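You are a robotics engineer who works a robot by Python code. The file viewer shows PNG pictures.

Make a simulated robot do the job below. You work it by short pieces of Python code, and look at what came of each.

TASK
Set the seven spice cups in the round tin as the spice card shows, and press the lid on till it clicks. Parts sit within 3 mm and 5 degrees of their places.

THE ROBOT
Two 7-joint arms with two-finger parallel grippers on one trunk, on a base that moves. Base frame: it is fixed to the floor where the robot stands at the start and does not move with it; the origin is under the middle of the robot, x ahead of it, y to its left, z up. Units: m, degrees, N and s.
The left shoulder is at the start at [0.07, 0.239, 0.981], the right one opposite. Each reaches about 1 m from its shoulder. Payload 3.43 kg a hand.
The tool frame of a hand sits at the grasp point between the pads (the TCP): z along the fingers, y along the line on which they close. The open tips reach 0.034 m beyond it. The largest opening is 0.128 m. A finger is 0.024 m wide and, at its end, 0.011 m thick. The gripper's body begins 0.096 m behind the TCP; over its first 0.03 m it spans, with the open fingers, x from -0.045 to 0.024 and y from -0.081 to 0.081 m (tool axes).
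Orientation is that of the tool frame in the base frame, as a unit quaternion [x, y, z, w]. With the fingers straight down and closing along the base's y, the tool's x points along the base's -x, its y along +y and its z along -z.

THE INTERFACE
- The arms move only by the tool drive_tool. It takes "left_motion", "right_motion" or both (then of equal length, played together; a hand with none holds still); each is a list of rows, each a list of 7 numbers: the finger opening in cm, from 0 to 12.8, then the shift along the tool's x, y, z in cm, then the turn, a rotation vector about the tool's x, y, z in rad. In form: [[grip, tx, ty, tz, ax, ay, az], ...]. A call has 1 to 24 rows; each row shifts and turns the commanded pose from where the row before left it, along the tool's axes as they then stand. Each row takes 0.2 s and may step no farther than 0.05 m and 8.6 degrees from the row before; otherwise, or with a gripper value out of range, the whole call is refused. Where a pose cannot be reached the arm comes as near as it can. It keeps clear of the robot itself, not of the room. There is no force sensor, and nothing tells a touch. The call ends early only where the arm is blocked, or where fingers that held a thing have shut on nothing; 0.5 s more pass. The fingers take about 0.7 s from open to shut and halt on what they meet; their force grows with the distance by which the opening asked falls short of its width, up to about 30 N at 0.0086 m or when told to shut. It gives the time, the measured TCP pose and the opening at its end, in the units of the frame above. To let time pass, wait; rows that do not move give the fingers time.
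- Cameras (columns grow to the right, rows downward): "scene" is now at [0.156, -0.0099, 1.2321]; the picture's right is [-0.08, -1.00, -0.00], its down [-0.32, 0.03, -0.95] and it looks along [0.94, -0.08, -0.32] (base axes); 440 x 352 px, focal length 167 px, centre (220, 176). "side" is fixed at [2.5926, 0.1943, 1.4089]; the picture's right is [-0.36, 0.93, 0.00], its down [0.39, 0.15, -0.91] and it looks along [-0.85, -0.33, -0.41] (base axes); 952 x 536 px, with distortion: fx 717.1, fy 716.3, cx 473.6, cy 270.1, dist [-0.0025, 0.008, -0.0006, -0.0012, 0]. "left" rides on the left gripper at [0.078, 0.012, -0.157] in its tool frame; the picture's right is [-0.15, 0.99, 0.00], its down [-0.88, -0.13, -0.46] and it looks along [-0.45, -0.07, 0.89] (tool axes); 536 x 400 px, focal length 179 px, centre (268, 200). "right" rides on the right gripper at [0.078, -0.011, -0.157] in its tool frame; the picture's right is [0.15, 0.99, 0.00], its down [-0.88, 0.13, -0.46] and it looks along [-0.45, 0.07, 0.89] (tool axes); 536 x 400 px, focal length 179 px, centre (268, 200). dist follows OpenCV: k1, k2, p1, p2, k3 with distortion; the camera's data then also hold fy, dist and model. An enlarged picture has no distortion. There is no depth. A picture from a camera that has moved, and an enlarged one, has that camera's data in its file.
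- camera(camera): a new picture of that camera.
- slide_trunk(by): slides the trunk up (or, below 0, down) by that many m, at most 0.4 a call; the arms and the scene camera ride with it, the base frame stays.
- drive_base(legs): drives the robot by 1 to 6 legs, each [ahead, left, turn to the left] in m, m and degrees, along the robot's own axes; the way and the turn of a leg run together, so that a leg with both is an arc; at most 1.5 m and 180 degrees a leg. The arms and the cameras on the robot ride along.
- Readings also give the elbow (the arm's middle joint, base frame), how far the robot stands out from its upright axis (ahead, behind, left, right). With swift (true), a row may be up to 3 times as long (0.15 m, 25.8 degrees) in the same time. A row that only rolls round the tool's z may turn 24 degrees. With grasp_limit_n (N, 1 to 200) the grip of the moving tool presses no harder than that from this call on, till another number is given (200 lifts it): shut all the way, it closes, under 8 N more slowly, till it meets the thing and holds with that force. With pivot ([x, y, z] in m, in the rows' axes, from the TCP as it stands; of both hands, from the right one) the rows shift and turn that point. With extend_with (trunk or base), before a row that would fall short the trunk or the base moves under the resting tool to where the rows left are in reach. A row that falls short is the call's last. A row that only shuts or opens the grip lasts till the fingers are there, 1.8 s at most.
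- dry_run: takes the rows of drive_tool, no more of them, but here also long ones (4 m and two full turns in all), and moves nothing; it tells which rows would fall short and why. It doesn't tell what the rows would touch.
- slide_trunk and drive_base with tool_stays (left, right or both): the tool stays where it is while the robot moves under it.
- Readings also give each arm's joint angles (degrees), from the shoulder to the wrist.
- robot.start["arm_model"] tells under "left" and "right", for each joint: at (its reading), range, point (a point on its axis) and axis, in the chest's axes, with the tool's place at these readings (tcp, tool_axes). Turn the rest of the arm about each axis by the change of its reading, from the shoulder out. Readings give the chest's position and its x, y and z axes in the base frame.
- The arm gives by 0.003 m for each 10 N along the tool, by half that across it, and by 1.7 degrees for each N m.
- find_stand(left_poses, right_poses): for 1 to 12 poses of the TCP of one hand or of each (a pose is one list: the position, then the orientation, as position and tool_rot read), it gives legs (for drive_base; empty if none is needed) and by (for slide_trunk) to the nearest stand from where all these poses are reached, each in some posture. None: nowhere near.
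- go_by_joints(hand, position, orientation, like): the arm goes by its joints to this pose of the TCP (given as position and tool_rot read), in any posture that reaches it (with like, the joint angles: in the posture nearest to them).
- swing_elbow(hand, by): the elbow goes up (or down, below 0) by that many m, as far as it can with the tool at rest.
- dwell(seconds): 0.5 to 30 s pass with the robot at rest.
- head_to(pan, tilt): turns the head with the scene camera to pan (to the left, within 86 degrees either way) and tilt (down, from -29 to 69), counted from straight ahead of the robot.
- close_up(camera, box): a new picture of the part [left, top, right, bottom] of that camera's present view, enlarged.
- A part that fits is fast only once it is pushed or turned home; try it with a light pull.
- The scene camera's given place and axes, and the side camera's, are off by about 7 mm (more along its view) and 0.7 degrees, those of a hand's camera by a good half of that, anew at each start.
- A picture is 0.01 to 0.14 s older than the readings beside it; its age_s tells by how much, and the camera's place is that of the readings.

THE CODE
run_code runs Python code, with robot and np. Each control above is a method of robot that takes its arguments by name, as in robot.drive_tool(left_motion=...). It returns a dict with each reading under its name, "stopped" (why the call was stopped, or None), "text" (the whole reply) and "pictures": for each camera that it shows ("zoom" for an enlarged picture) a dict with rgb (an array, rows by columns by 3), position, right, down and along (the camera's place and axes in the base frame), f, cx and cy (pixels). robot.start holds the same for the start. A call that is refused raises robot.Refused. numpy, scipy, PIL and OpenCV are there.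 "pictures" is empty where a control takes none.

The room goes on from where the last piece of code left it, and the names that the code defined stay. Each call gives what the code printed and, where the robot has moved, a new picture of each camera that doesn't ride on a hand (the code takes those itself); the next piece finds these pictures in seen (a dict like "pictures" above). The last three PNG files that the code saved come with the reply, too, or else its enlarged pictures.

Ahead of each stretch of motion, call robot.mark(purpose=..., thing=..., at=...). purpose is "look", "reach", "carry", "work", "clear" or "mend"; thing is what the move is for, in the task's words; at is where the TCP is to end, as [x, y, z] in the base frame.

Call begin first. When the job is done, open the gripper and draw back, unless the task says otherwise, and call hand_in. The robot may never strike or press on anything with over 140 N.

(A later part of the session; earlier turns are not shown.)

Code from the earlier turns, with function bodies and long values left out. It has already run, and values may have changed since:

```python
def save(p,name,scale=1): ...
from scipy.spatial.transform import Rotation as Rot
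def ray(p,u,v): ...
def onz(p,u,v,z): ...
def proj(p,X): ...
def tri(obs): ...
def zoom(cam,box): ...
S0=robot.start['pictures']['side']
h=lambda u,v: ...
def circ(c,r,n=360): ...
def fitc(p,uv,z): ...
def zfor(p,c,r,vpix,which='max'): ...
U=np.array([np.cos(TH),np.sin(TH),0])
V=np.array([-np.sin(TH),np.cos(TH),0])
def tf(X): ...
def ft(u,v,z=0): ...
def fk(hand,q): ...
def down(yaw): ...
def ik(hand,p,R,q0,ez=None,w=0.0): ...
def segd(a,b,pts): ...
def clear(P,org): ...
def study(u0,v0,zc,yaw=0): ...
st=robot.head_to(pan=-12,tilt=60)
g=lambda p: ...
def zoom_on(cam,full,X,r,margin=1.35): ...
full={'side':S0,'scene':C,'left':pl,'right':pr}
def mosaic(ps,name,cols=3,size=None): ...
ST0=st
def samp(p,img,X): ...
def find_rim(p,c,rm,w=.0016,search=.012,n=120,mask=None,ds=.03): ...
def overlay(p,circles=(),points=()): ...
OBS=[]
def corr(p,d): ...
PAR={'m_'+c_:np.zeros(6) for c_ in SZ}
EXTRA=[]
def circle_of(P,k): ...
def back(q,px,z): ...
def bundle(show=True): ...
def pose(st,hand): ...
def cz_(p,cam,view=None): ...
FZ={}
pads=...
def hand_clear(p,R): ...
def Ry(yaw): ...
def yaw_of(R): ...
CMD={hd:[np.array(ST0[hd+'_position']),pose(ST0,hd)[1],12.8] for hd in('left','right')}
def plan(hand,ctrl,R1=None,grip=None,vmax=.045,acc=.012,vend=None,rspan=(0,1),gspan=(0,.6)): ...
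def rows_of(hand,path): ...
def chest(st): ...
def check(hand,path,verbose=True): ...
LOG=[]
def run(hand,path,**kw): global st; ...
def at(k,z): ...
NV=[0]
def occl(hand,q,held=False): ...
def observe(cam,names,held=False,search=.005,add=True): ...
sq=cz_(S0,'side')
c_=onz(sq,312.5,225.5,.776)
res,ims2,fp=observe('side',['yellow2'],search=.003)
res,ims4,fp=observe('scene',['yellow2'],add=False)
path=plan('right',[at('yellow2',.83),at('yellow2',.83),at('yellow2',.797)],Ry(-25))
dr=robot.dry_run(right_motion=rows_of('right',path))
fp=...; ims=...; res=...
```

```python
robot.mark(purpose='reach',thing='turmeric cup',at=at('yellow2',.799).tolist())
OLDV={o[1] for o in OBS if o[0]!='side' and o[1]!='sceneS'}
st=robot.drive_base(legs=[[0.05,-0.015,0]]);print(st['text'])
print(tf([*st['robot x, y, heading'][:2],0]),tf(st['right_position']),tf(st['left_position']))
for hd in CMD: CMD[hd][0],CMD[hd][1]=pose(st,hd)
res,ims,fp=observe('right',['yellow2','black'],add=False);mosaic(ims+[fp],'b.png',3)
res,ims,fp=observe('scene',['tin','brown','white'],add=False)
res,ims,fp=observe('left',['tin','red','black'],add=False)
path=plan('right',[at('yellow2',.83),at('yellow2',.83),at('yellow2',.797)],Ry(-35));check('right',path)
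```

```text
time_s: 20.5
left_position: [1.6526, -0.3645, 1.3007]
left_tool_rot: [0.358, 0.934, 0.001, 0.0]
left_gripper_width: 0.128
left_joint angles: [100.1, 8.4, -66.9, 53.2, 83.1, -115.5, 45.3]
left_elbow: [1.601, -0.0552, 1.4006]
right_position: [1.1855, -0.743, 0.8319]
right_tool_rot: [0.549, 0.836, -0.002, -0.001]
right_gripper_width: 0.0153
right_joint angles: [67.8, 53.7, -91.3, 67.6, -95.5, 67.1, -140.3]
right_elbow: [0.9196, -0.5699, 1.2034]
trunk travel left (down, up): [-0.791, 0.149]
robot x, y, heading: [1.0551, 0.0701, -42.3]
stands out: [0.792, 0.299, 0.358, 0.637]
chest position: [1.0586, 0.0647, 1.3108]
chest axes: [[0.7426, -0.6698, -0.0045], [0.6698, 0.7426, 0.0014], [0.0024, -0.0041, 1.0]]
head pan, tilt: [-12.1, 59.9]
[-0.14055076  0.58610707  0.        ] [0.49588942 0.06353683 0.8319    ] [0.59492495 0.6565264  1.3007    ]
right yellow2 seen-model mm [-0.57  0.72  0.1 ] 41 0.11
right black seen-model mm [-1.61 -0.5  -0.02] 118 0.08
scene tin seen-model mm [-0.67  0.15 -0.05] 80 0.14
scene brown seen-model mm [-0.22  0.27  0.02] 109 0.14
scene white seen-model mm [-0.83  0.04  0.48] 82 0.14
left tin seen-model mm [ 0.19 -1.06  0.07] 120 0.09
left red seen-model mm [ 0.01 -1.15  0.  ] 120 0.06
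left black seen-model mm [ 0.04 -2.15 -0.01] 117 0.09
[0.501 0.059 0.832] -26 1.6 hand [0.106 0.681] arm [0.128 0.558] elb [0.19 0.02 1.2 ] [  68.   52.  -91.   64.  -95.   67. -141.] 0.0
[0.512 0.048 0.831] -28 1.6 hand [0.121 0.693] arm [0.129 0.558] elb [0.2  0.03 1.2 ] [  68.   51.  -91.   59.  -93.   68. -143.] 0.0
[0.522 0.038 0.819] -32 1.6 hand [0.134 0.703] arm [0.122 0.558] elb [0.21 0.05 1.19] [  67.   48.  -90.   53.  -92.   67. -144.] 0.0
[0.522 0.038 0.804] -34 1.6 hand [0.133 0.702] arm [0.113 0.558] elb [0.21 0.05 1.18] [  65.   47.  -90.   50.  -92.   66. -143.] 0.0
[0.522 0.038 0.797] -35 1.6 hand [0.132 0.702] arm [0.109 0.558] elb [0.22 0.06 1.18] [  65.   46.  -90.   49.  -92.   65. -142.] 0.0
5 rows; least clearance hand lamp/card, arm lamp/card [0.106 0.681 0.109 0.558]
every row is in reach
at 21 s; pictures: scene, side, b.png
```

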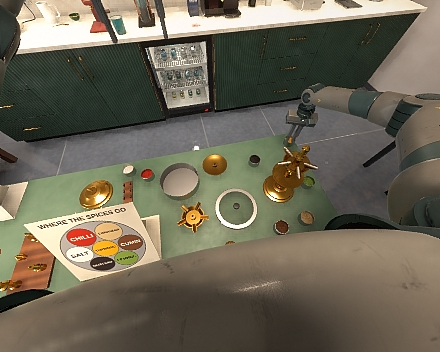

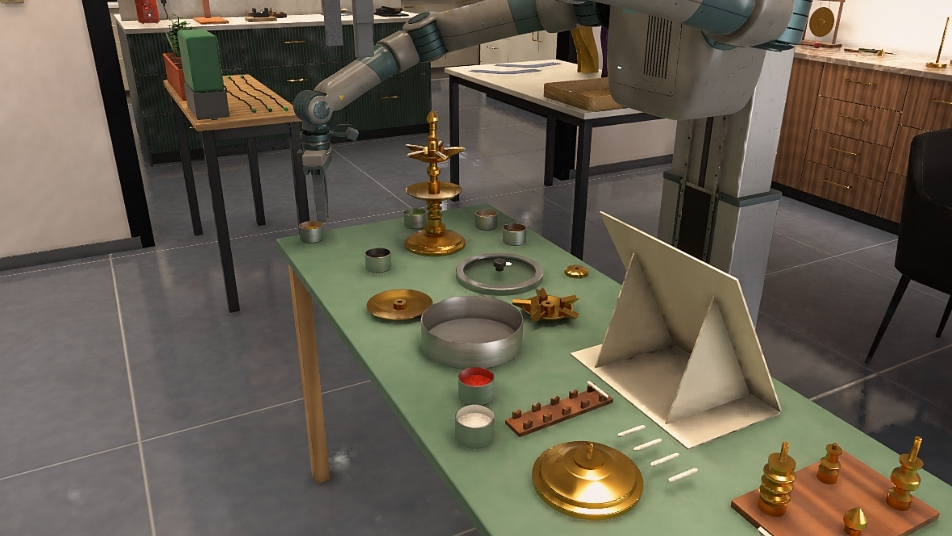

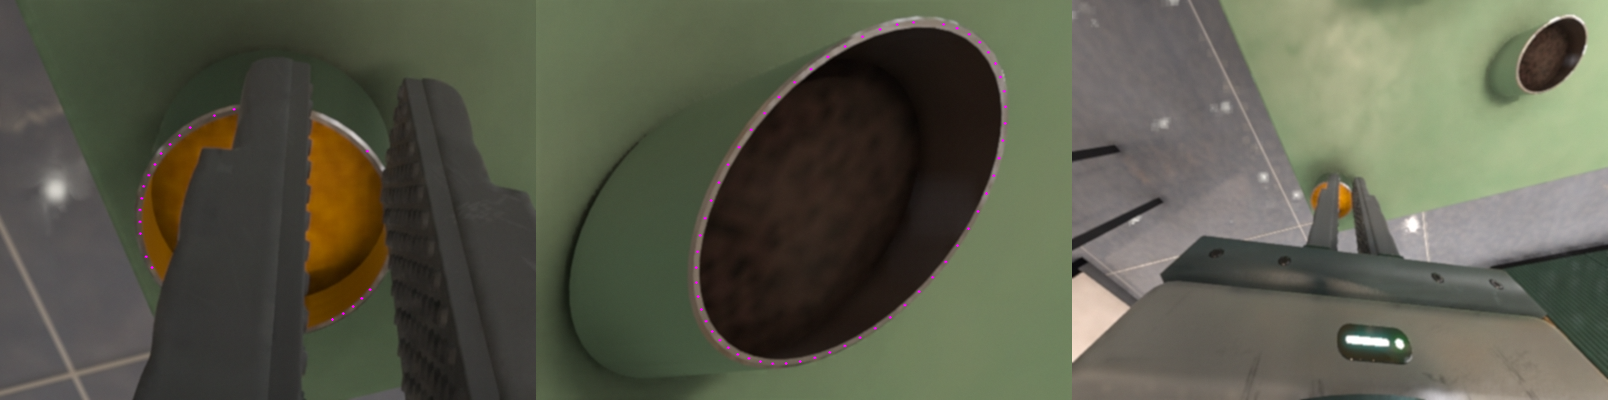

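```python
observe('right',['yellow2','black']);observe('scene',['tin','brown','white']);observe('left',['tin','red','white','black'])
run('right',plan('right',[at('yellow2',.83),at('yellow2',.819)],Ry(-30)))
res,ims,fp=observe('right',['yellow2','black']);mosaic(ims+[fp],'b.png',3)
bundle(['m_right','m_left','yellow2','cup','tin','tinzr'])
save(zoom('side',[240,165,400,255]),'c.png')
```

```text
right yellow2 seen-model mm [-0.58  0.72  0.09] 42 0.11
right black seen-model mm [-1.61 -0.5  -0.03] 118 0.08
scene tin seen-model mm [-0.66  0.15 -0.05] 83 0.15
scene brown seen-model mm [-0.22  0.28  0.03] 112 0.14
scene white seen-model mm [-0.81  0.04  0.48] 81 0.14
left tin seen-model mm [ 0.19 -1.06  0.07] 120 0.09
left red seen-model mm [ 0.01 -1.15  0.  ] 120 0.06
left white seen-model mm [ 0.12 -1.17  0.04] 110 0.11
left black seen-model mm [ 0.04 -2.16 -0.01] 116 0.08
t 21.9 right at [0.5226 0.0383 0.819 ] off mm [ 0.7 -0.   0. ] deg [ 0.12 -0.23  0.14] w 0.0153 elbow [0.209 0.04  1.194] q [66.9, 49.2, -89.8, 54.9, -92.5, 66.8, -144.6] chest z 1.3103 stopped None ["right joints allow a turn about the tool's z of: [310.0, -20.0]"]
right yellow2 seen-model mm [ 0.05 -0.18  0.09] 62 0.14
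right black seen-model mm [-0.34 -1.2  -0.2 ] 28 0.06
cost 149.9
m_left [-2.22 -3.2  -3.39 -1.6  -6.54  4.6 ] +- [0.4 0.5 1.2 2.  1.5 1.3]
m_right [-4.98 -0.85  5.84  0.23 -5.32 -3.64] +- [0.3 0.4 1.2 1.7 1.4 1.2]
tin [1517.46 -226.31] +- [0.8 0.7]
cup [776.25  27.83] +- [1.3 0. ]
tinzr [790.12  91.14] +- [1.3 0.1]
yellow2 [1188.18 -779.17] +- [0.5 0.6]
at 22 s; pictures: scene, side, b.png, c.png
```

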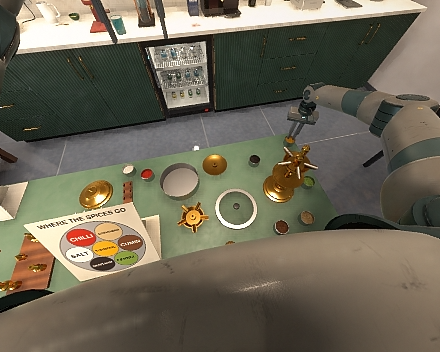

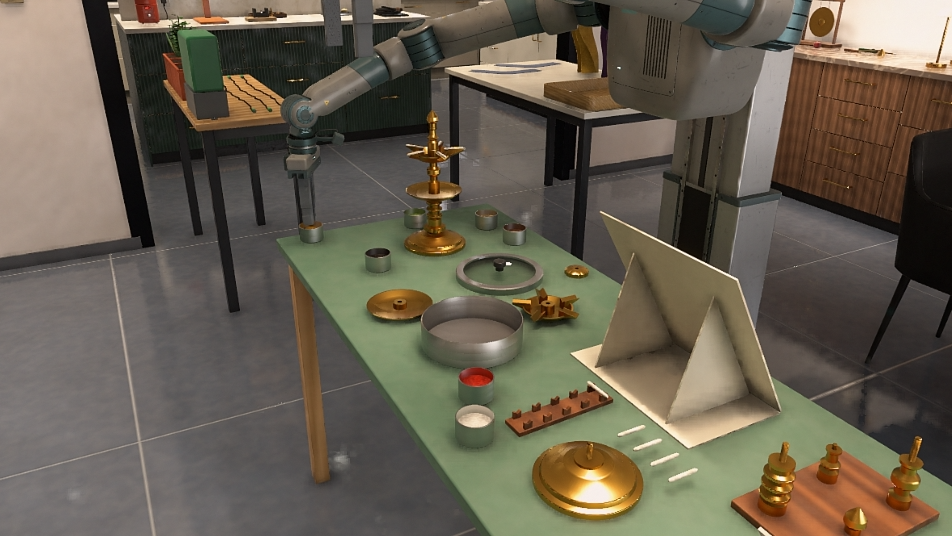

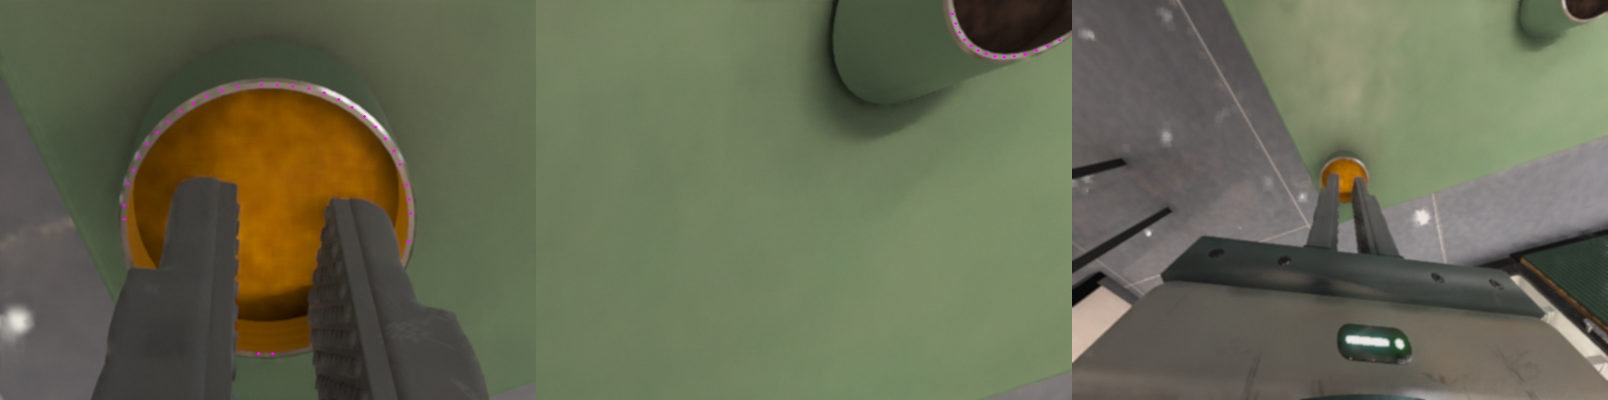

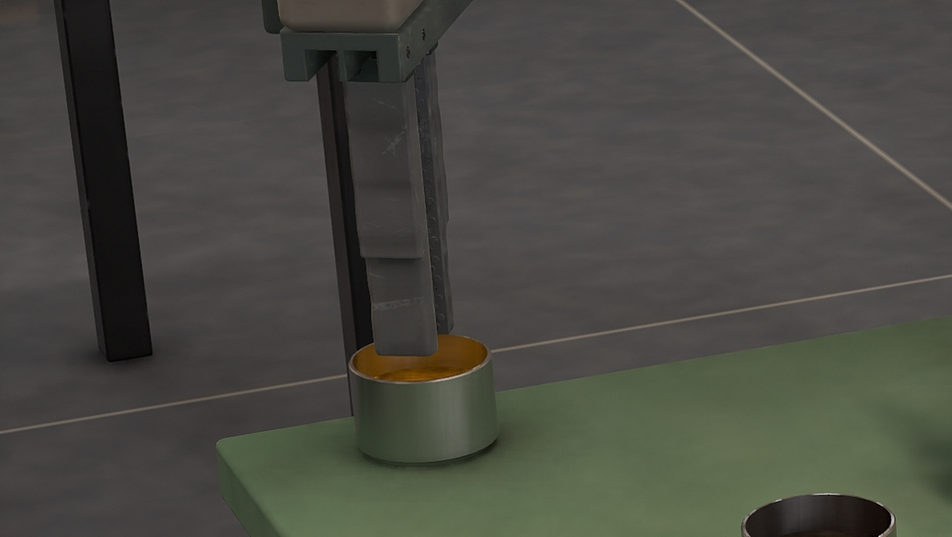

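```python
def hold(hand,g,n=1): return [(CMD[hand][0].copy(),CMD[hand][1].copy(),g)]*n
def then_grip(path,g,n=1): return path+[(path[-1][0],path[-1][1],g)]*n
ZG=.7998
path=then_grip(plan('right',[at('yellow2',ZG)],Ry(-30),acc=.008),3.3)
run('right',path)
res,ims,fp=observe('right',['yellow2'],add=False);mosaic(ims+[zoom('side',[240,165,400,255])],'b.png',2)
```

```text
t 27.5 right at [0.5208 0.037  0.8035] off mm [-1.6 -0.2  3.7] deg [-0.    0.    0.05] w 0.027 elbow [0.208 0.05  1.184] q [65.4, 47.9, -89.6, 52.3, -92.2, 65.5, -145.9] chest z 1.3105 stopped None ["right joints allow a turn about the tool's z of: [320.0, -20.0]"]
right yellow2 seen-model mm [ 1.12  0.53 -0.02] 57 0.1
at 28 s; pictures: scene, side, b.png
```

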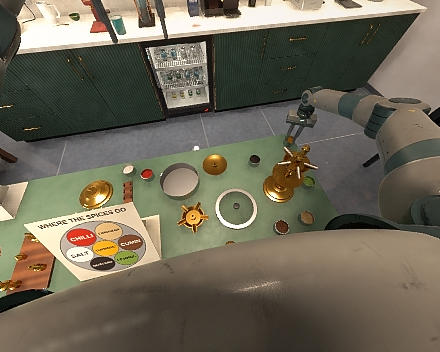

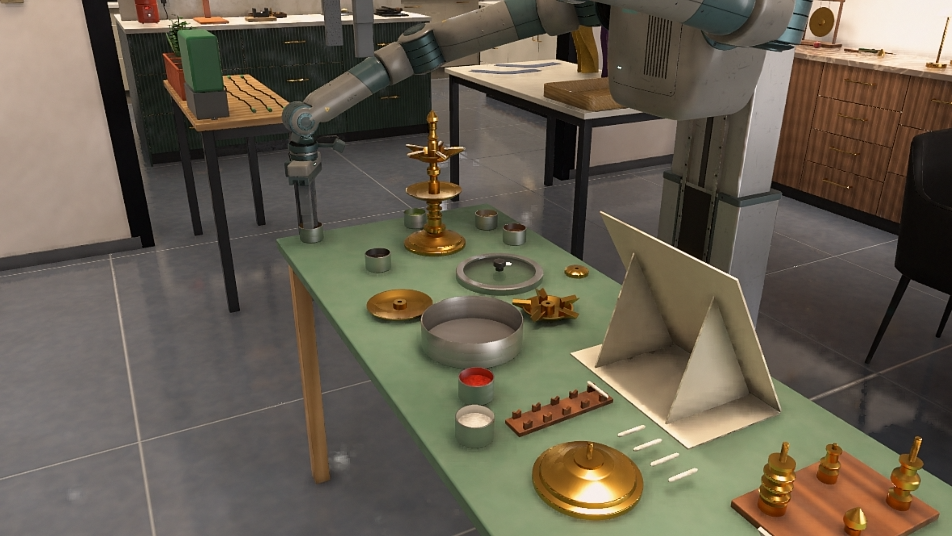

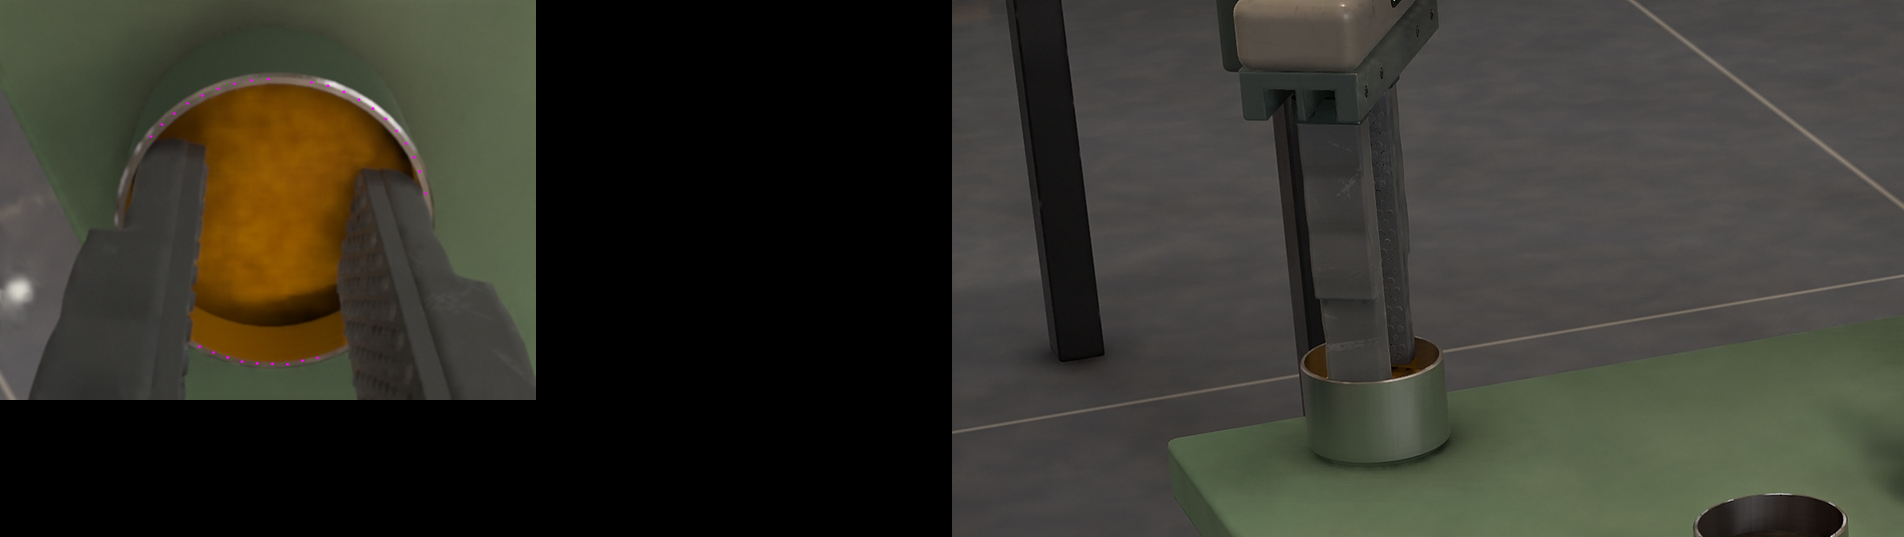

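```python
robot.mark(purpose='carry',thing='turmeric cup',at=at('tin',.805).tolist())
run('right',plan('right',[at('yellow2',.84)],Ry(-30),acc=.008))
def held(hand,show=True):
    t,R=pose(st,hand);fp=robot.camera(camera=hand)['pictures'][hand]
    p=zoom_on(hand,cz_(fp,hand),t+R@[0,0,.025],.029,1.1);q=cz_(p,hand)
    F=np.diag([-1.,1,-1])@R.T   # tool frame, turned so z is up
    q2=dict(q,position=F@(q['position']-t),right=F@q['right'],down=F@q['down'],along=F@q['along'])
    m0=occl(hand,q);r_=PAR['cup'][1]*1e-3
    a,px,e=find_rim(q2,[0,0,-.025],r_,search=.004,mask=lambda X:m0(X@F+t),ds=.025,n=180)
    s=r_/a[2];c_=q2['position']+(np.array([a[0],a[1],-.025])-q2['position'])*s
    c_=c_*[-1,1,-1];print('held rim in tool mm',(c_*1e3).round(2),'on z=25:',(a*[-1e3,1e3,1e3]).round(2),len(px))
    return c_,overlay(p,points=[px])
def side_at(X,w=160):
    c=proj(cz_(S0,'side'),X)[0];return zoom('side',[c[0]-w/2,c[1]-w*.2815,c[0]+w/2,c[1]+w*.2815])
c_,im=held('right');mosaic([im,side_at(at('yellow2',.81))],'b.png',2)
```

```text
t 29.0 right at [0.5201 0.0346 0.8417] off mm [-3.7 -1.5  1.7] deg [-0.    0.    0.05] w 0.027 elbow [0.199 0.034 1.205] q [68.5, 50.9, -89.5, 57.9, -93.0, 68.7, -143.3] chest z 1.31 stopped None ["right joints allow a turn about the tool's z of: [310.0, -20.0]"]
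held rim in tool mm [-0.92  2.49 27.31] on z=25: [ 0.04  2.28 27.46] 79
at 29 s; pictures: scene, side, b.png
```

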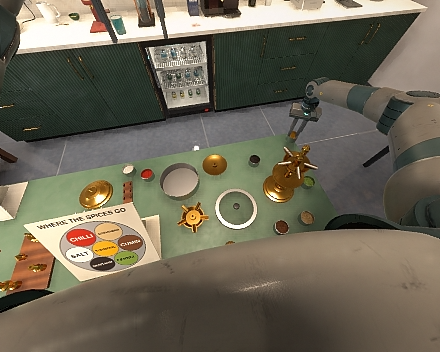

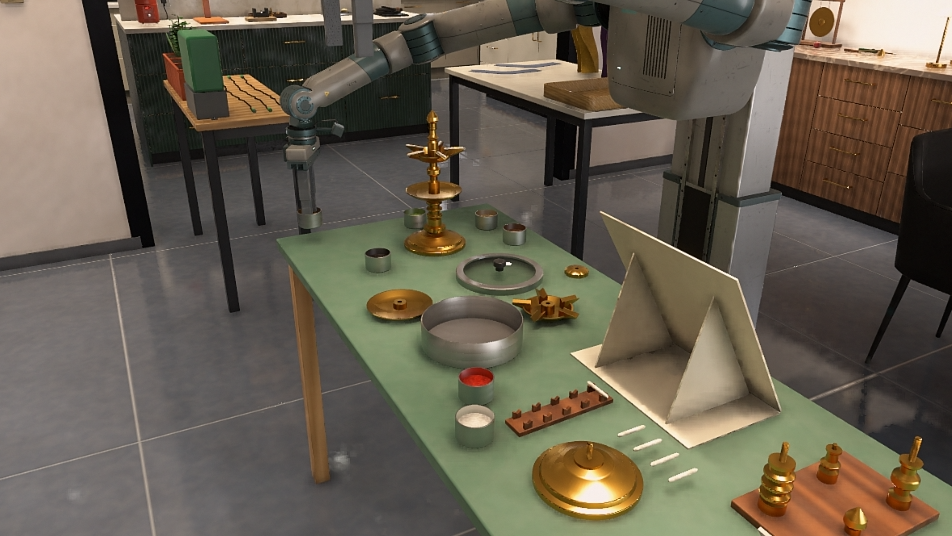

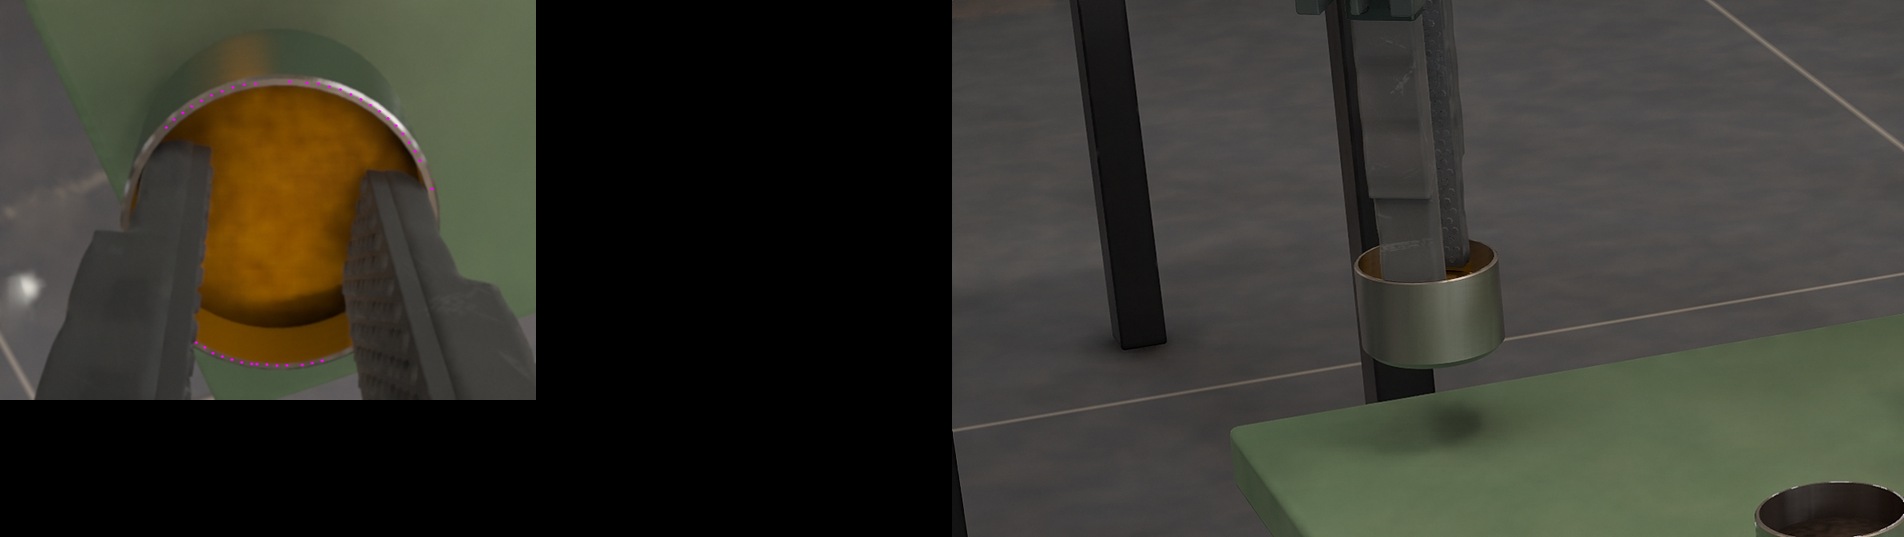

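```python
CMD['right'][0]=pose(st,'right')[0]
path=plan('right',[ft(.52,.08,.92),ft(.46,.35,.93),at('tin',.92),at('tin',.858)],Ry(-25));check('right',path)
t,R=pose(st,'right');p=zoom('right',[228,150,228+89.4,150+66.7]);save(p,'a.png',2);pf=cz_(p,'right');tRf=(t,R)
```

```text
[0.52  0.039 0.849] -30 3.3 hand [0.132 0.703] arm [0.139 0.557] elb [0.2  0.03 1.2 ] [  69.   51.  -90.   58.  -93.   70. -143.] 0.0
[0.519 0.051 0.865] -30 3.3 hand [0.127 0.691] arm [0.143 0.557] elb [0.2  0.03 1.21] [  70.   52.  -90.   62.  -94.   71. -140.] 0.0
[0.517 0.075 0.886] -30 3.3 hand [0.118 0.668] arm [0.146 0.557] elb [0.2  0.02 1.22] [  72.   53.  -90.   68.  -95.   73. -135.] 0.0
[0.511 0.114 0.907] -29 3.3 hand [0.112 0.63 ] arm [0.141 0.557] elb [0.2  0.02 1.23] [  74.   53.  -90.   76.  -96.   75. -128.] 0.0
[0.503 0.156 0.919] -29 3.3 hand [0.103 0.589] arm [0.131 0.557] elb [0.2  0.02 1.24] [  75.   53.  -90.   82.  -97.   77. -121.] 0.0
[0.493 0.2   0.924] -29 3.3 hand [0.09  0.546] arm [0.119 0.557] elb [0.21 0.03 1.24] [  76.   51.  -91.   88.  -99.   78. -115.] 0.0
[0.484 0.243 0.926] -28 3.3 hand [0.092 0.502] arm [0.108 0.557] elb [0.22 0.04 1.23] [  76.   49.  -91.   92. -100.   79. -108.] 0.0
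[0.474 0.287 0.927] -28 3.3 hand [0.086 0.458] arm [0.1   0.529] elb [0.24 0.06 1.23] [  76.   46.  -91.   96. -101.   80. -102.] 0.0
[0.465 0.331 0.927] -28 3.3 hand [0.096 0.415] arm [0.095 0.488] elb [0.25 0.07 1.23] [  76.   43.  -91.   98. -102.   81.  -96.] 0.0
[0.457 0.375 0.927] -27 3.3 hand [0.122 0.372] arm [0.091 0.447] elb [0.27 0.1  1.22] [  75.   39.  -92.  100. -103.   82.  -91.] 0.0
[0.448 0.419 0.927] -27 3.3 hand [0.153 0.329] arm [0.089 0.406] elb [0.29 0.13 1.21] [  75.   35.  -92.  101. -104.   82.  -86.] 0.0
[0.44  0.463 0.926] -27 3.3 hand [0.176 0.286] arm [0.087 0.367] elb [0.3  0.16 1.21] [  75.   30.  -92.  101. -105.   83.  -82.] 0.0
[0.432 0.507 0.925] -26 3.3 hand [0.205 0.245] arm [0.079 0.328] elb [0.32 0.19 1.2 ] [  75.   25.  -92.  100. -105.   84.  -78.] 0.0
[0.424 0.551 0.923] -26 3.3 hand [0.239 0.204] arm [0.077 0.291] elb [0.33 0.23 1.2 ] [  74.   20.  -92.   98. -106.   85.  -75.] 0.0
[0.416 0.594 0.916] -26 3.3 hand [0.274 0.165] arm [0.082 0.254] elb [0.34 0.27 1.19] [  74.   14.  -93.   95. -106.   85.  -73.] 0.0
[0.408 0.636 0.903] -25 3.3 hand [0.307 0.129] arm [0.093 0.218] elb [0.34 0.31 1.18] [  73.    9.  -93.   91. -107.   85.  -71.] 0.0
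[0.404 0.661 0.884] -25 3.3 hand [0.327 0.108] arm [0.1   0.192] elb [0.34 0.33 1.17] [  71.    5.  -94.   88. -109.   84.  -71.] 0.0
[0.402 0.67  0.866] -25 3.3 hand [0.334 0.102] arm [0.1   0.178] elb [0.33 0.34 1.16] [  70.    4.  -95.   86. -110.   82.  -72.] 0.0
[0.402 0.67  0.858] -25 3.3 hand [0.335 0.102] arm [0.098 0.174] elb [0.33 0.35 1.15] [  69.    4.  -95.   85. -110.   82.  -72.] 0.0
19 rows; least clearance hand lamp/card, arm lamp/card [0.086 0.102 0.077 0.174]
every row is in reach
at 29 s; pictures: scene, side, a.png
```

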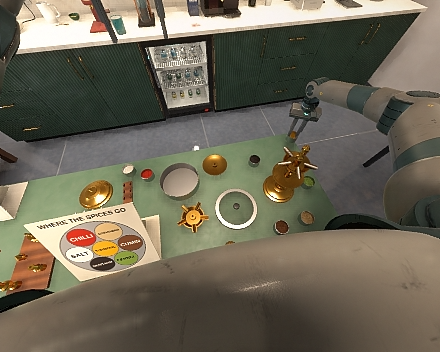

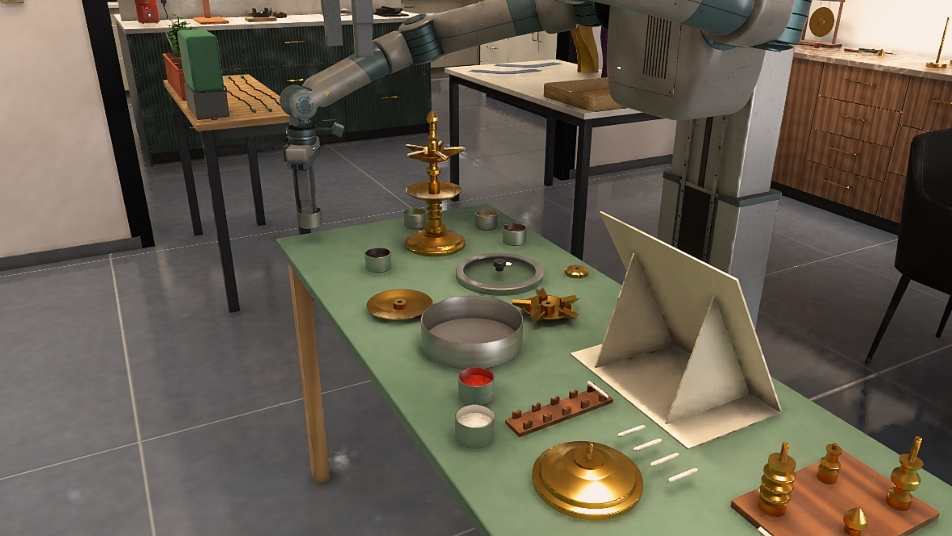

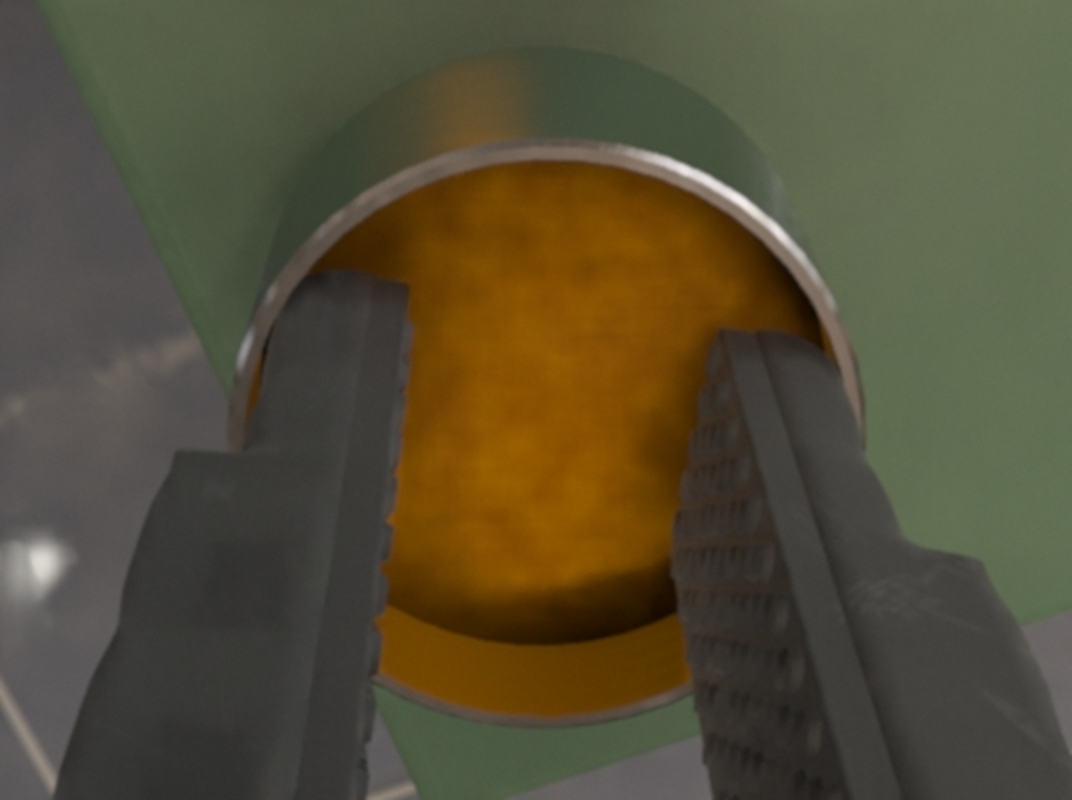

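```python
def toolpt(q,tR,u,v,z):
    o,d=ray(q,u,v);o=(o-tR[0])@tR[1];d=d@tR[1];return ((o+d*(z-o[2])/d[2])*1e3).round(2)
print('loaded pads',toolpt(pf,tRf,204,142,.0338),toolpt(pf,tRf,360,165.5,.0338))
po=[o for o in OBS if o[1]=='right_21.9' and o[2]=='yellow2'][0][3];q_=dict(pf,f=po['f'],cx=po['cx'],cy=po['cy'])
print('free pads',toolpt(q_,tRf,236,183,.0338),toolpt(q_,tRf,330,197,.0338))
tgt=at('tin',.858)-Ry(-25)@[0,.001,0]
path=plan('right',[ft(.52,.08,.92),ft(.46,.35,.93),np.r_[tgt[:2],.92],tgt],Ry(-25),vend=.009)
run('right',path)
c_,im=held('right')
res,ims,fp=observe('right',['tin'],held=True);t,R=pose(st,'right');print('cup - tin mm',((t+R@c_)[:2]-res['tin'][:2])*1e3)
mosaic([im,ims[0],fp],'b.png',3);save(side_at(at('tin',.8)),'c.png')
```

```text
loaded pads [ 10.85 -11.93  33.8 ] [10.68 16.63 33.8 ]
free pads [11.07 -6.48 33.8 ] [10.99 10.71 33.8 ]
t 34.1 right at [0.4025 0.6718 0.8566] off mm [ 2.1  1.1 -1.4] deg [-0.03 -0.25 -0.09] w 0.027 elbow [0.327 0.345 1.155] q [69.4, 4.1, -95.8, 85.6, -110.6, 81.4, -71.2] chest z 1.3099 stopped None ["right joints allow a turn about the tool's z of: [280.0, -100.0]"]
held rim in tool mm [-1.78  0.29 27.64] on z=25: [-0.67  0.05 27.41] 75
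right tin seen-model mm [-0.49 -0.22 -0.22] 87 0.08
cup - tin mm [ 2.72118556 -0.60086413]
at 34 s; pictures: scene, side, b.png, c.png
```

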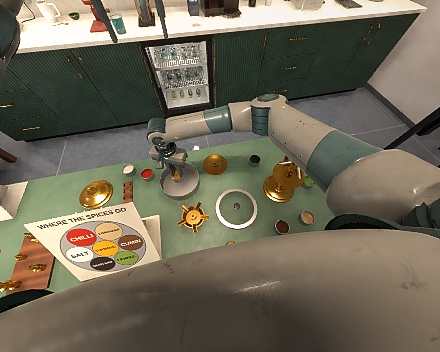

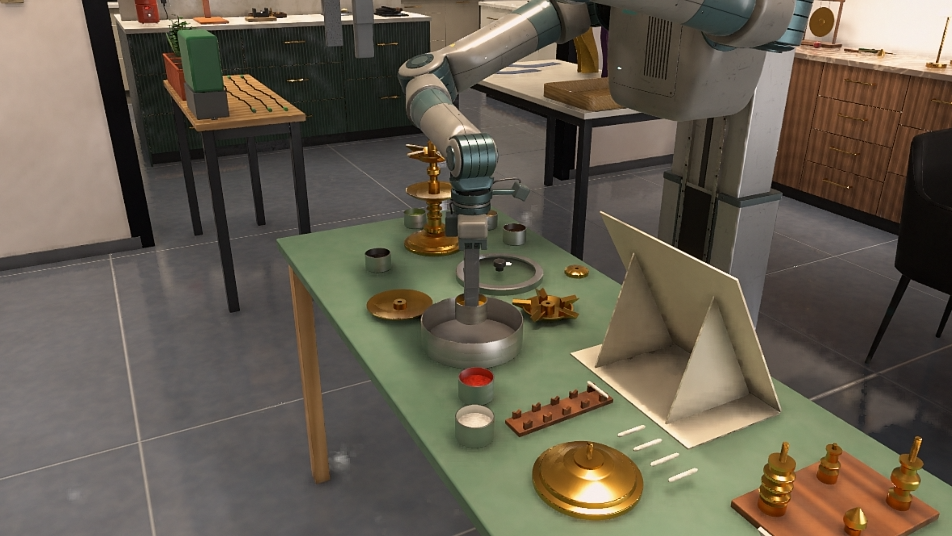

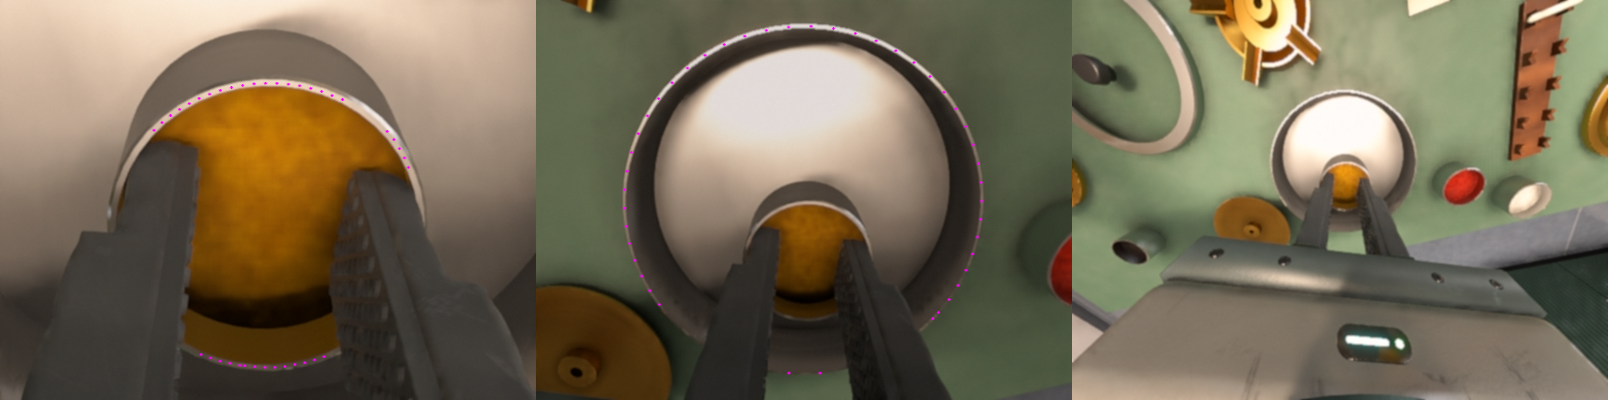

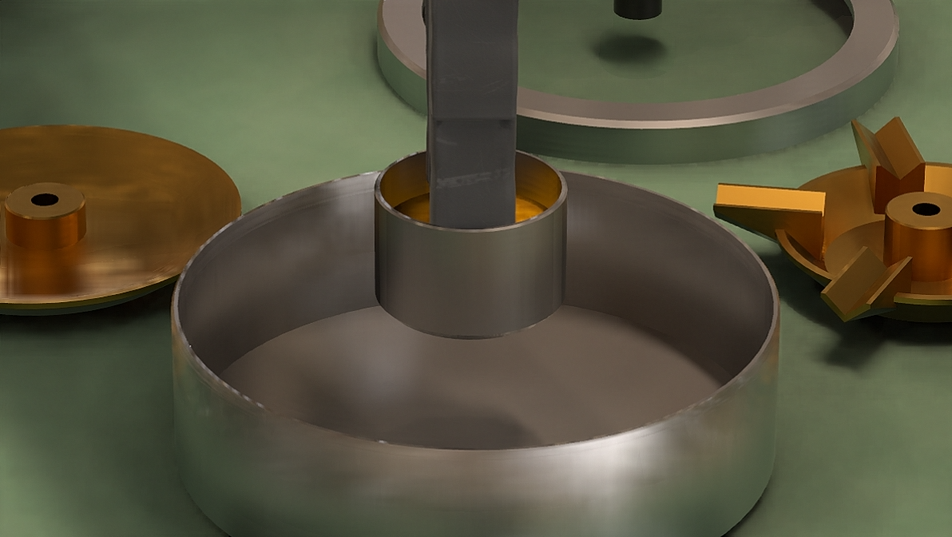

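```python
def camM(p): return np.stack([p['right'],p['down'],p['along']],1)
def mount(p,t,R): return (p['position']-t)@R,R.T@camM(p)
rows=[('start',robot.start['pictures']['right'],*pose(robot.start,'right')),('ST0',full['right'],*pose(ST0,'right'))]
vp={o[1]:o[3] for o in OBS}
for nm,i,yw in(('right_16.4',0,-25),('right_18.4',1,-25),('right_21.9',2,-30),('right_34.1',5,-25)):
    _,c0,dp,dr=LOG[i];rows.append((nm,vp[nm],c0+dp,Rot.from_rotvec(np.radians(dr)).as_matrix()@Ry(yw)))
rows.append(('20.5',vp['right_20.5'],np.array([1.1855,-0.743,0.8319]),Rot.from_quat([0.549,0.836,-0.002,-0.001]).as_matrix()))
rows.append(('29',p,*tRf))
M0=None
for nm,p_,t,R in rows:
    m,M=mount(p_,t,R);M0=M if M0 is None else M0
    print(nm,(m*1e3).round(2),np.degrees(Rot.from_matrix(M@M0.T).as_rotvec()).round(3))
MR=[mount(*r_[1:]) for r_ in rows]
ML=[mount(robot.start['pictures']['left'],*pose(robot.start,'left')),mount(full['left'],*pose(ST0,'left')),mount(vp['left_20.5'],np.array([1.6526,-0.3645,1.3007]),Rot.from_quat([0.358,0.934,0.001,0]).as_matrix())]
r=robot.camera(camera='left');ML.append(mount(r['pictures']['left'],*pose(st,'left')))
for m,M in ML: print('left',(m*1e3).round(2),np.degrees(Rot.from_matrix(M@ML[0][1].T).as_rotvec()).round(3))
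print(r['text']);print(vp['left_20.5']['position'],r['pictures']['left']['position'],st['left_position'],vp['left_20.5']['along'],r['pictures']['left']['along'])
print(vp['scene_20.5']['position'],seen['scene']['position'],vp['scene_20.5']['along'],seen['scene']['along'])
print(st['text'])
```

```text
start [  76.66  -11.78 -157.07] [-0.  0. -0.]
ST0 [  77.14  -11.37 -156.71] [-0.147  0.067 -0.115]
right_16.4 [  76.3    -9.16 -157.44] [-0.038  0.067 -0.313]
right_18.4 [  76.28   -9.28 -156.13] [-0.189  0.069 -0.334]
right_21.9 [  76.9   -10.76 -157.39] [-0.027 -0.001 -0.256]
right_34.1 [  76.03  -11.21 -156.72] [-0.089  0.057 -0.154]
20.5 [  77.67  -12.14 -156.89] [-0.117  0.016 -0.311]
29 [  76.17   -9.14 -156.  ] [-0.133  0.077 -0.308]
left [  78.68   11.27 -155.78] [ 0. -0.  0.]
left [  77.46   11.86 -155.52] [-0.044 -0.011 -0.033]
left [  76.58   12.38 -157.22] [ 0.084 -0.044 -0.057]
left [  76.36   11.24 -158.02] [ 0.058 -0.038 -0.059]
taken
[ 1.6038 -0.3044  1.458 ] [ 1.6043 -0.3038  1.4582] [1.6537, -0.3629, 1.3001] [ 0.2898 -0.3492 -0.8911] [ 0.29   -0.3488 -0.8912]
[ 1.1384 -0.0267  1.4973] [ 1.1409 -0.0253  1.4963] [ 0.292  -0.403  -0.8674] [ 0.2905 -0.4038 -0.8675]
time_s: 34.1
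left_position: [1.6537, -0.3629, 1.3001]
left_tool_rot: [0.358, 0.934, 0.001, 0.0]
left_gripper_width: 0.128
left_joint angles: [100.2, 8.4, -66.9, 53.2, 83.1, -115.6, 45.4]
left_elbow: [1.5997, -0.0546, 1.4006]
right_position: [1.5186, -0.2256, 0.8566]
right_tool_rot: [0.549, 0.836, 0.001, 0.002]
right_gripper_width: 0.027
right_joint angles: [69.4, 4.1, -95.8, 85.6, -110.6, 81.4, -71.2]
right_elbow: [1.2453, -0.4207, 1.1552]
right joints allow a turn about the tool's z of: [280.0, -100.0]
trunk travel left (down, up): [-0.791, 0.149]
robot x, y, heading: [1.0552, 0.07, -42.4]
stands out: [0.792, 0.299, 0.36, 0.311]
chest position: [1.0607, 0.0665, 1.3099]
chest axes: [[0.7425, -0.6698, -0.005], [0.6698, 0.7426, -0.0004], [0.004, -0.0031, 1.0]]
head pan, tilt: [-12.1, 59.9]
at 34 s; pictures: none, as the robot has not moved
```

```python
MOUNT={hd:(np.mean([m for m,_ in L],0),Rot.from_matrix([M for _,M in L]).mean().as_matrix()) for hd,L in(('right',MR),('left',ML))}
def pose_cam(p,hand):
    m,M=MOUNT[hand];R=Rot.from_matrix(camM(p)@M.T).as_matrix();return p['position']-R@m,R
EXTRA.clear()
for (hand,sgn),uv in pads.items():
    def f(P,hand=hand,sgn=sgn,uv=np.array(uv)/1.5,tR=pose_cam(FZ[hand,sgn],hand)):
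        w,g_,z=(np.array([11.5,64,34])+P['pad'])*1e-3
        K=np.array([[w,sgn*g_,z],[-w,sgn*g_,z]])
        return (proj(corr(FZ[hand,sgn],P['m_'+hand]),tR[0]+K@tR[1].T)-uv).ravel()/1.5
    EXTRA.append((f,['m_'+hand,'pad']))
observe('right',['red','white','black'],held=True)
bundle(['m_right','m_left','cup','tin','tinzr'])
def now(hand): return pose_cam(robot.camera(camera=hand)['pictures'][hand],hand)
def rim3(q,a,z,r): return q['position']+(np.array([a[0],a[1],z])-q['position'])*r/a[2]
def held(hand):
    fp=robot.camera(camera=hand)['pictures'][hand];t,R=pose_cam(fp,hand);c0=t+R@[0,0,.026];r_=PAR['cup'][1]*1e-3
    p=zoom_on(hand,cz_(fp,hand),c0,.029,1.1);q=cz_(p,hand)
    a,px,e=find_rim(q,c0,r_,search=.004,mask=occl(hand,q),ds=.025,n=180)
    c_=rim3(q,a,c0[2],r_);print('held rim in tool mm',((c_-t)@R*1e3).round(2),len(px),'tcp',tf(t).round(4),'tilt',np.degrees(R[:2,2]).round(2))
    return c_,overlay(p,points=[px])
TIN='tin'
def tin_seen(hand,held_=True):
    res,ims,fp=observe(hand,[TIN],held=held_,add=False);c0,r_=circle_of(PAR,TIN)
    c3=rim3(cz_(fp,hand),res[TIN],c0[2],r_);c2=np.r_[res[TIN][:2],c0[2]]
    return (c3+c2)/2,ims[0],fp
def uv_(d): return (np.array([d@U,d@V,d[2]])*1e3).round(2)
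MOVES=[]
def nudge(hand,d,via=None,grip=None,R1=None,**kw):
    t0,_=now(hand);CMD[hand][0]=t0.copy()
    path=plan(hand,([t0+v for v in via] if via else [])+[t0+d],R1,**kw)
    if grip is not None: path=then_grip(path,grip)
    run(hand,path);t1,_=now(hand);MOVES.append((hand,uv_(d),uv_(t1-t0-d)));print('asked',uv_(d),'error',uv_(t1-t0-d))
c_,im=held('right');tc,im2,fp=tin_seen('right');print('cup - tin',uv_(c_-tc))
DZ=-.0105 # cup rim in the tin, below the tin's rim
d=tc+[0,0,DZ+.005]-c_
nudge('right',d,via=[d*[1,1,.3]],acc=.008,vend=.005)
c_,im=held('right');tc,im2,fp=tin_seen('right');print('cup - tin',uv_(c_-tc))
mosaic([im,im2,fp],'b.png',3);save(side_at(at('tin',.78)),'c.png')
```

```text
right red seen-model mm [-0.91 -0.21  0.01] 107 0.12
right white seen-model mm [-1.09 -0.09  0.41] 84 0.09
right black seen-model mm [ 0.04 -0.89 -0.03] 120 0.09
cost 160.9
m_left [-1.63 -3.7  -2.54 -0.42 -7.58  3.79] +- [0.3 0.5 1.2 1.7 1.4 1.1]
m_right [-5.48 -1.31  5.69  1.05 -5.85 -3.19] +- [0.3 0.4 1.2 1.5 1.  1. ]
tin [1516.4  -226.18] +- [0.6 0.5]
cup [776.13  27.83] +- [1.2 0. ]
tinzr [790.04  91.04] +- [1.2 0.1]
held rim in tool mm [-0.65  0.28 27.63] 77 tcp [0.4028 0.6709 0.8565] tilt [ 0.25 -0.02]
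right tin seen-model mm [-0.28 -0.1  -0.16] 87 0.08
cup - tin [ 2.38  1.32 39.02]
t 35.5 right at [0.4007 0.6696 0.8145] off mm [ 0.3 -0.2  2.5] deg [-0.06 -0.1  -0.09] w 0.027 elbow [0.318 0.35  1.133] q [66.2, 3.4, -97.8, 81.8, -113.1, 78.1, -72.8] chest z 1.3099 stopped None ["right joints allow a turn about the tool's z of: [280.0, -100.0]"]
asked [ -2.38  -1.32 -44.52] error [1.59 0.24 1.3 ]
held rim in tool mm [-0.64  0.28 27.61] 74 tcp [0.402  0.6698 0.8133] tilt [ 0.16 -0.14]
right tin seen-model mm [ 0.6  -0.8  -0.07] 74 0.08
cup - tin [ 0.49  0.12 -4.29]
at 36 s; pictures: scene, side, b.png, c.png
```

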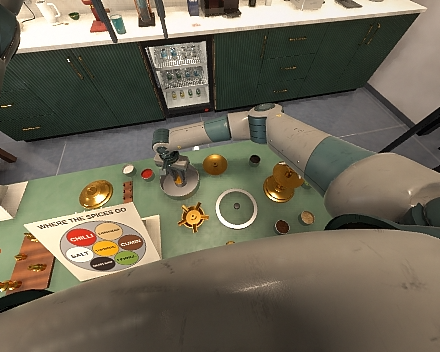

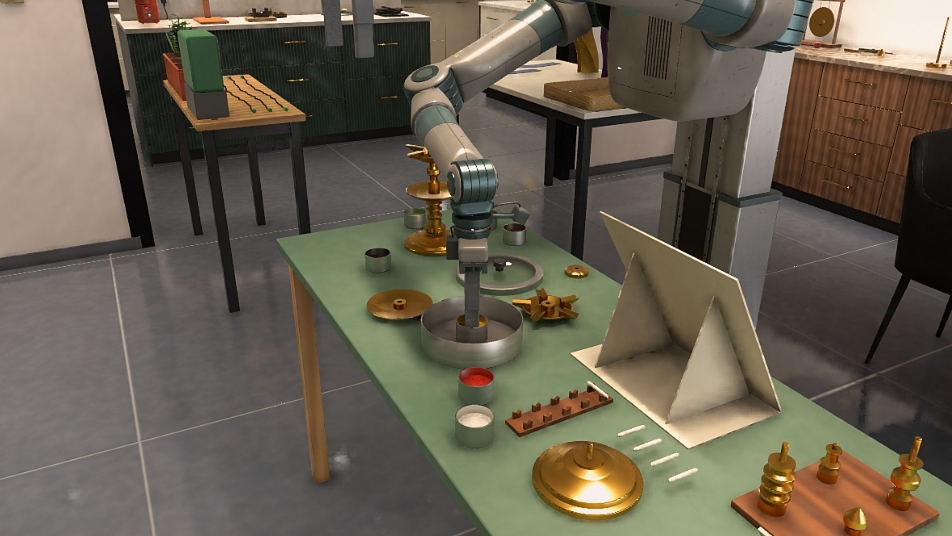

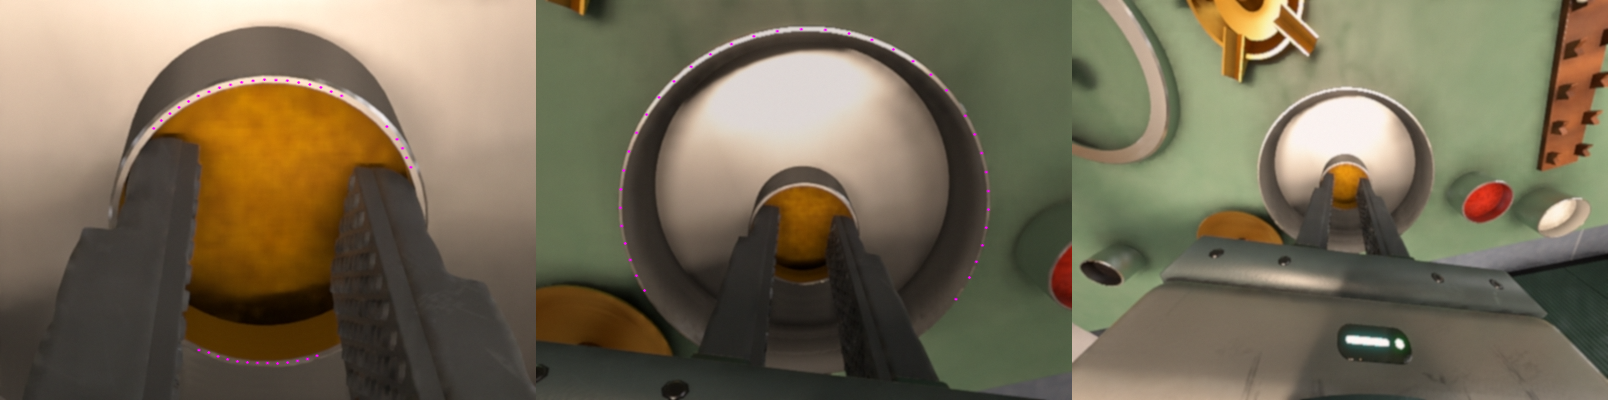

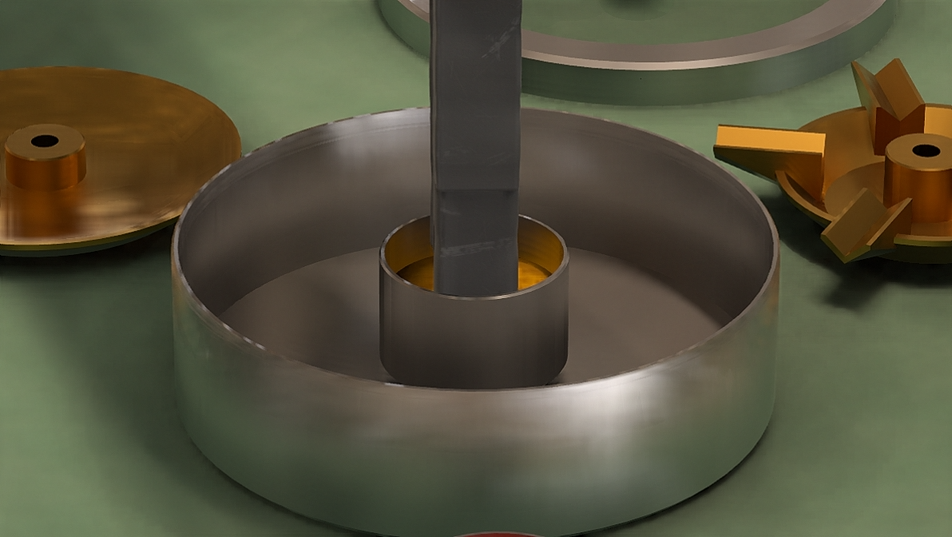

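```python
d=tc+[0,0,DZ-.0015]-c_
nudge('right',d,acc=.004)
c_,im=held('right');tc,im2,fp=tin_seen('right');print('cup - tin',uv_(c_-tc))
mosaic([im,im2,fp],'b.png',3);save(side_at(at('tin',.78)),'c.png')
```

```text
t 36.5 right at [0.4008 0.6701 0.8077] off mm [-0.2  0.8  2.1] deg [-0.06 -0.1  -0.09] w 0.027 elbow [0.317 0.351 1.13 ] q [65.8, 3.1, -98.1, 81.0, -113.4, 77.6, -73.1] chest z 1.3109 stopped None ["right joints allow a turn about the tool's z of: [280.0, -100.0]"]
asked [-0.49 -0.12 -7.71] error [-0.67  1.38  2.13]
held rim in tool mm [-0.72  0.24 27.84] 75 tcp [0.4008 0.6711 0.8077] tilt [ 0.25 -0.02]
right tin seen-model mm [ 1.14  0.21 -0.08] 78 0.08
cup - tin [ -0.36   0.27 -10.11]
at 36 s; pictures: scene, side, b.png, c.png
```

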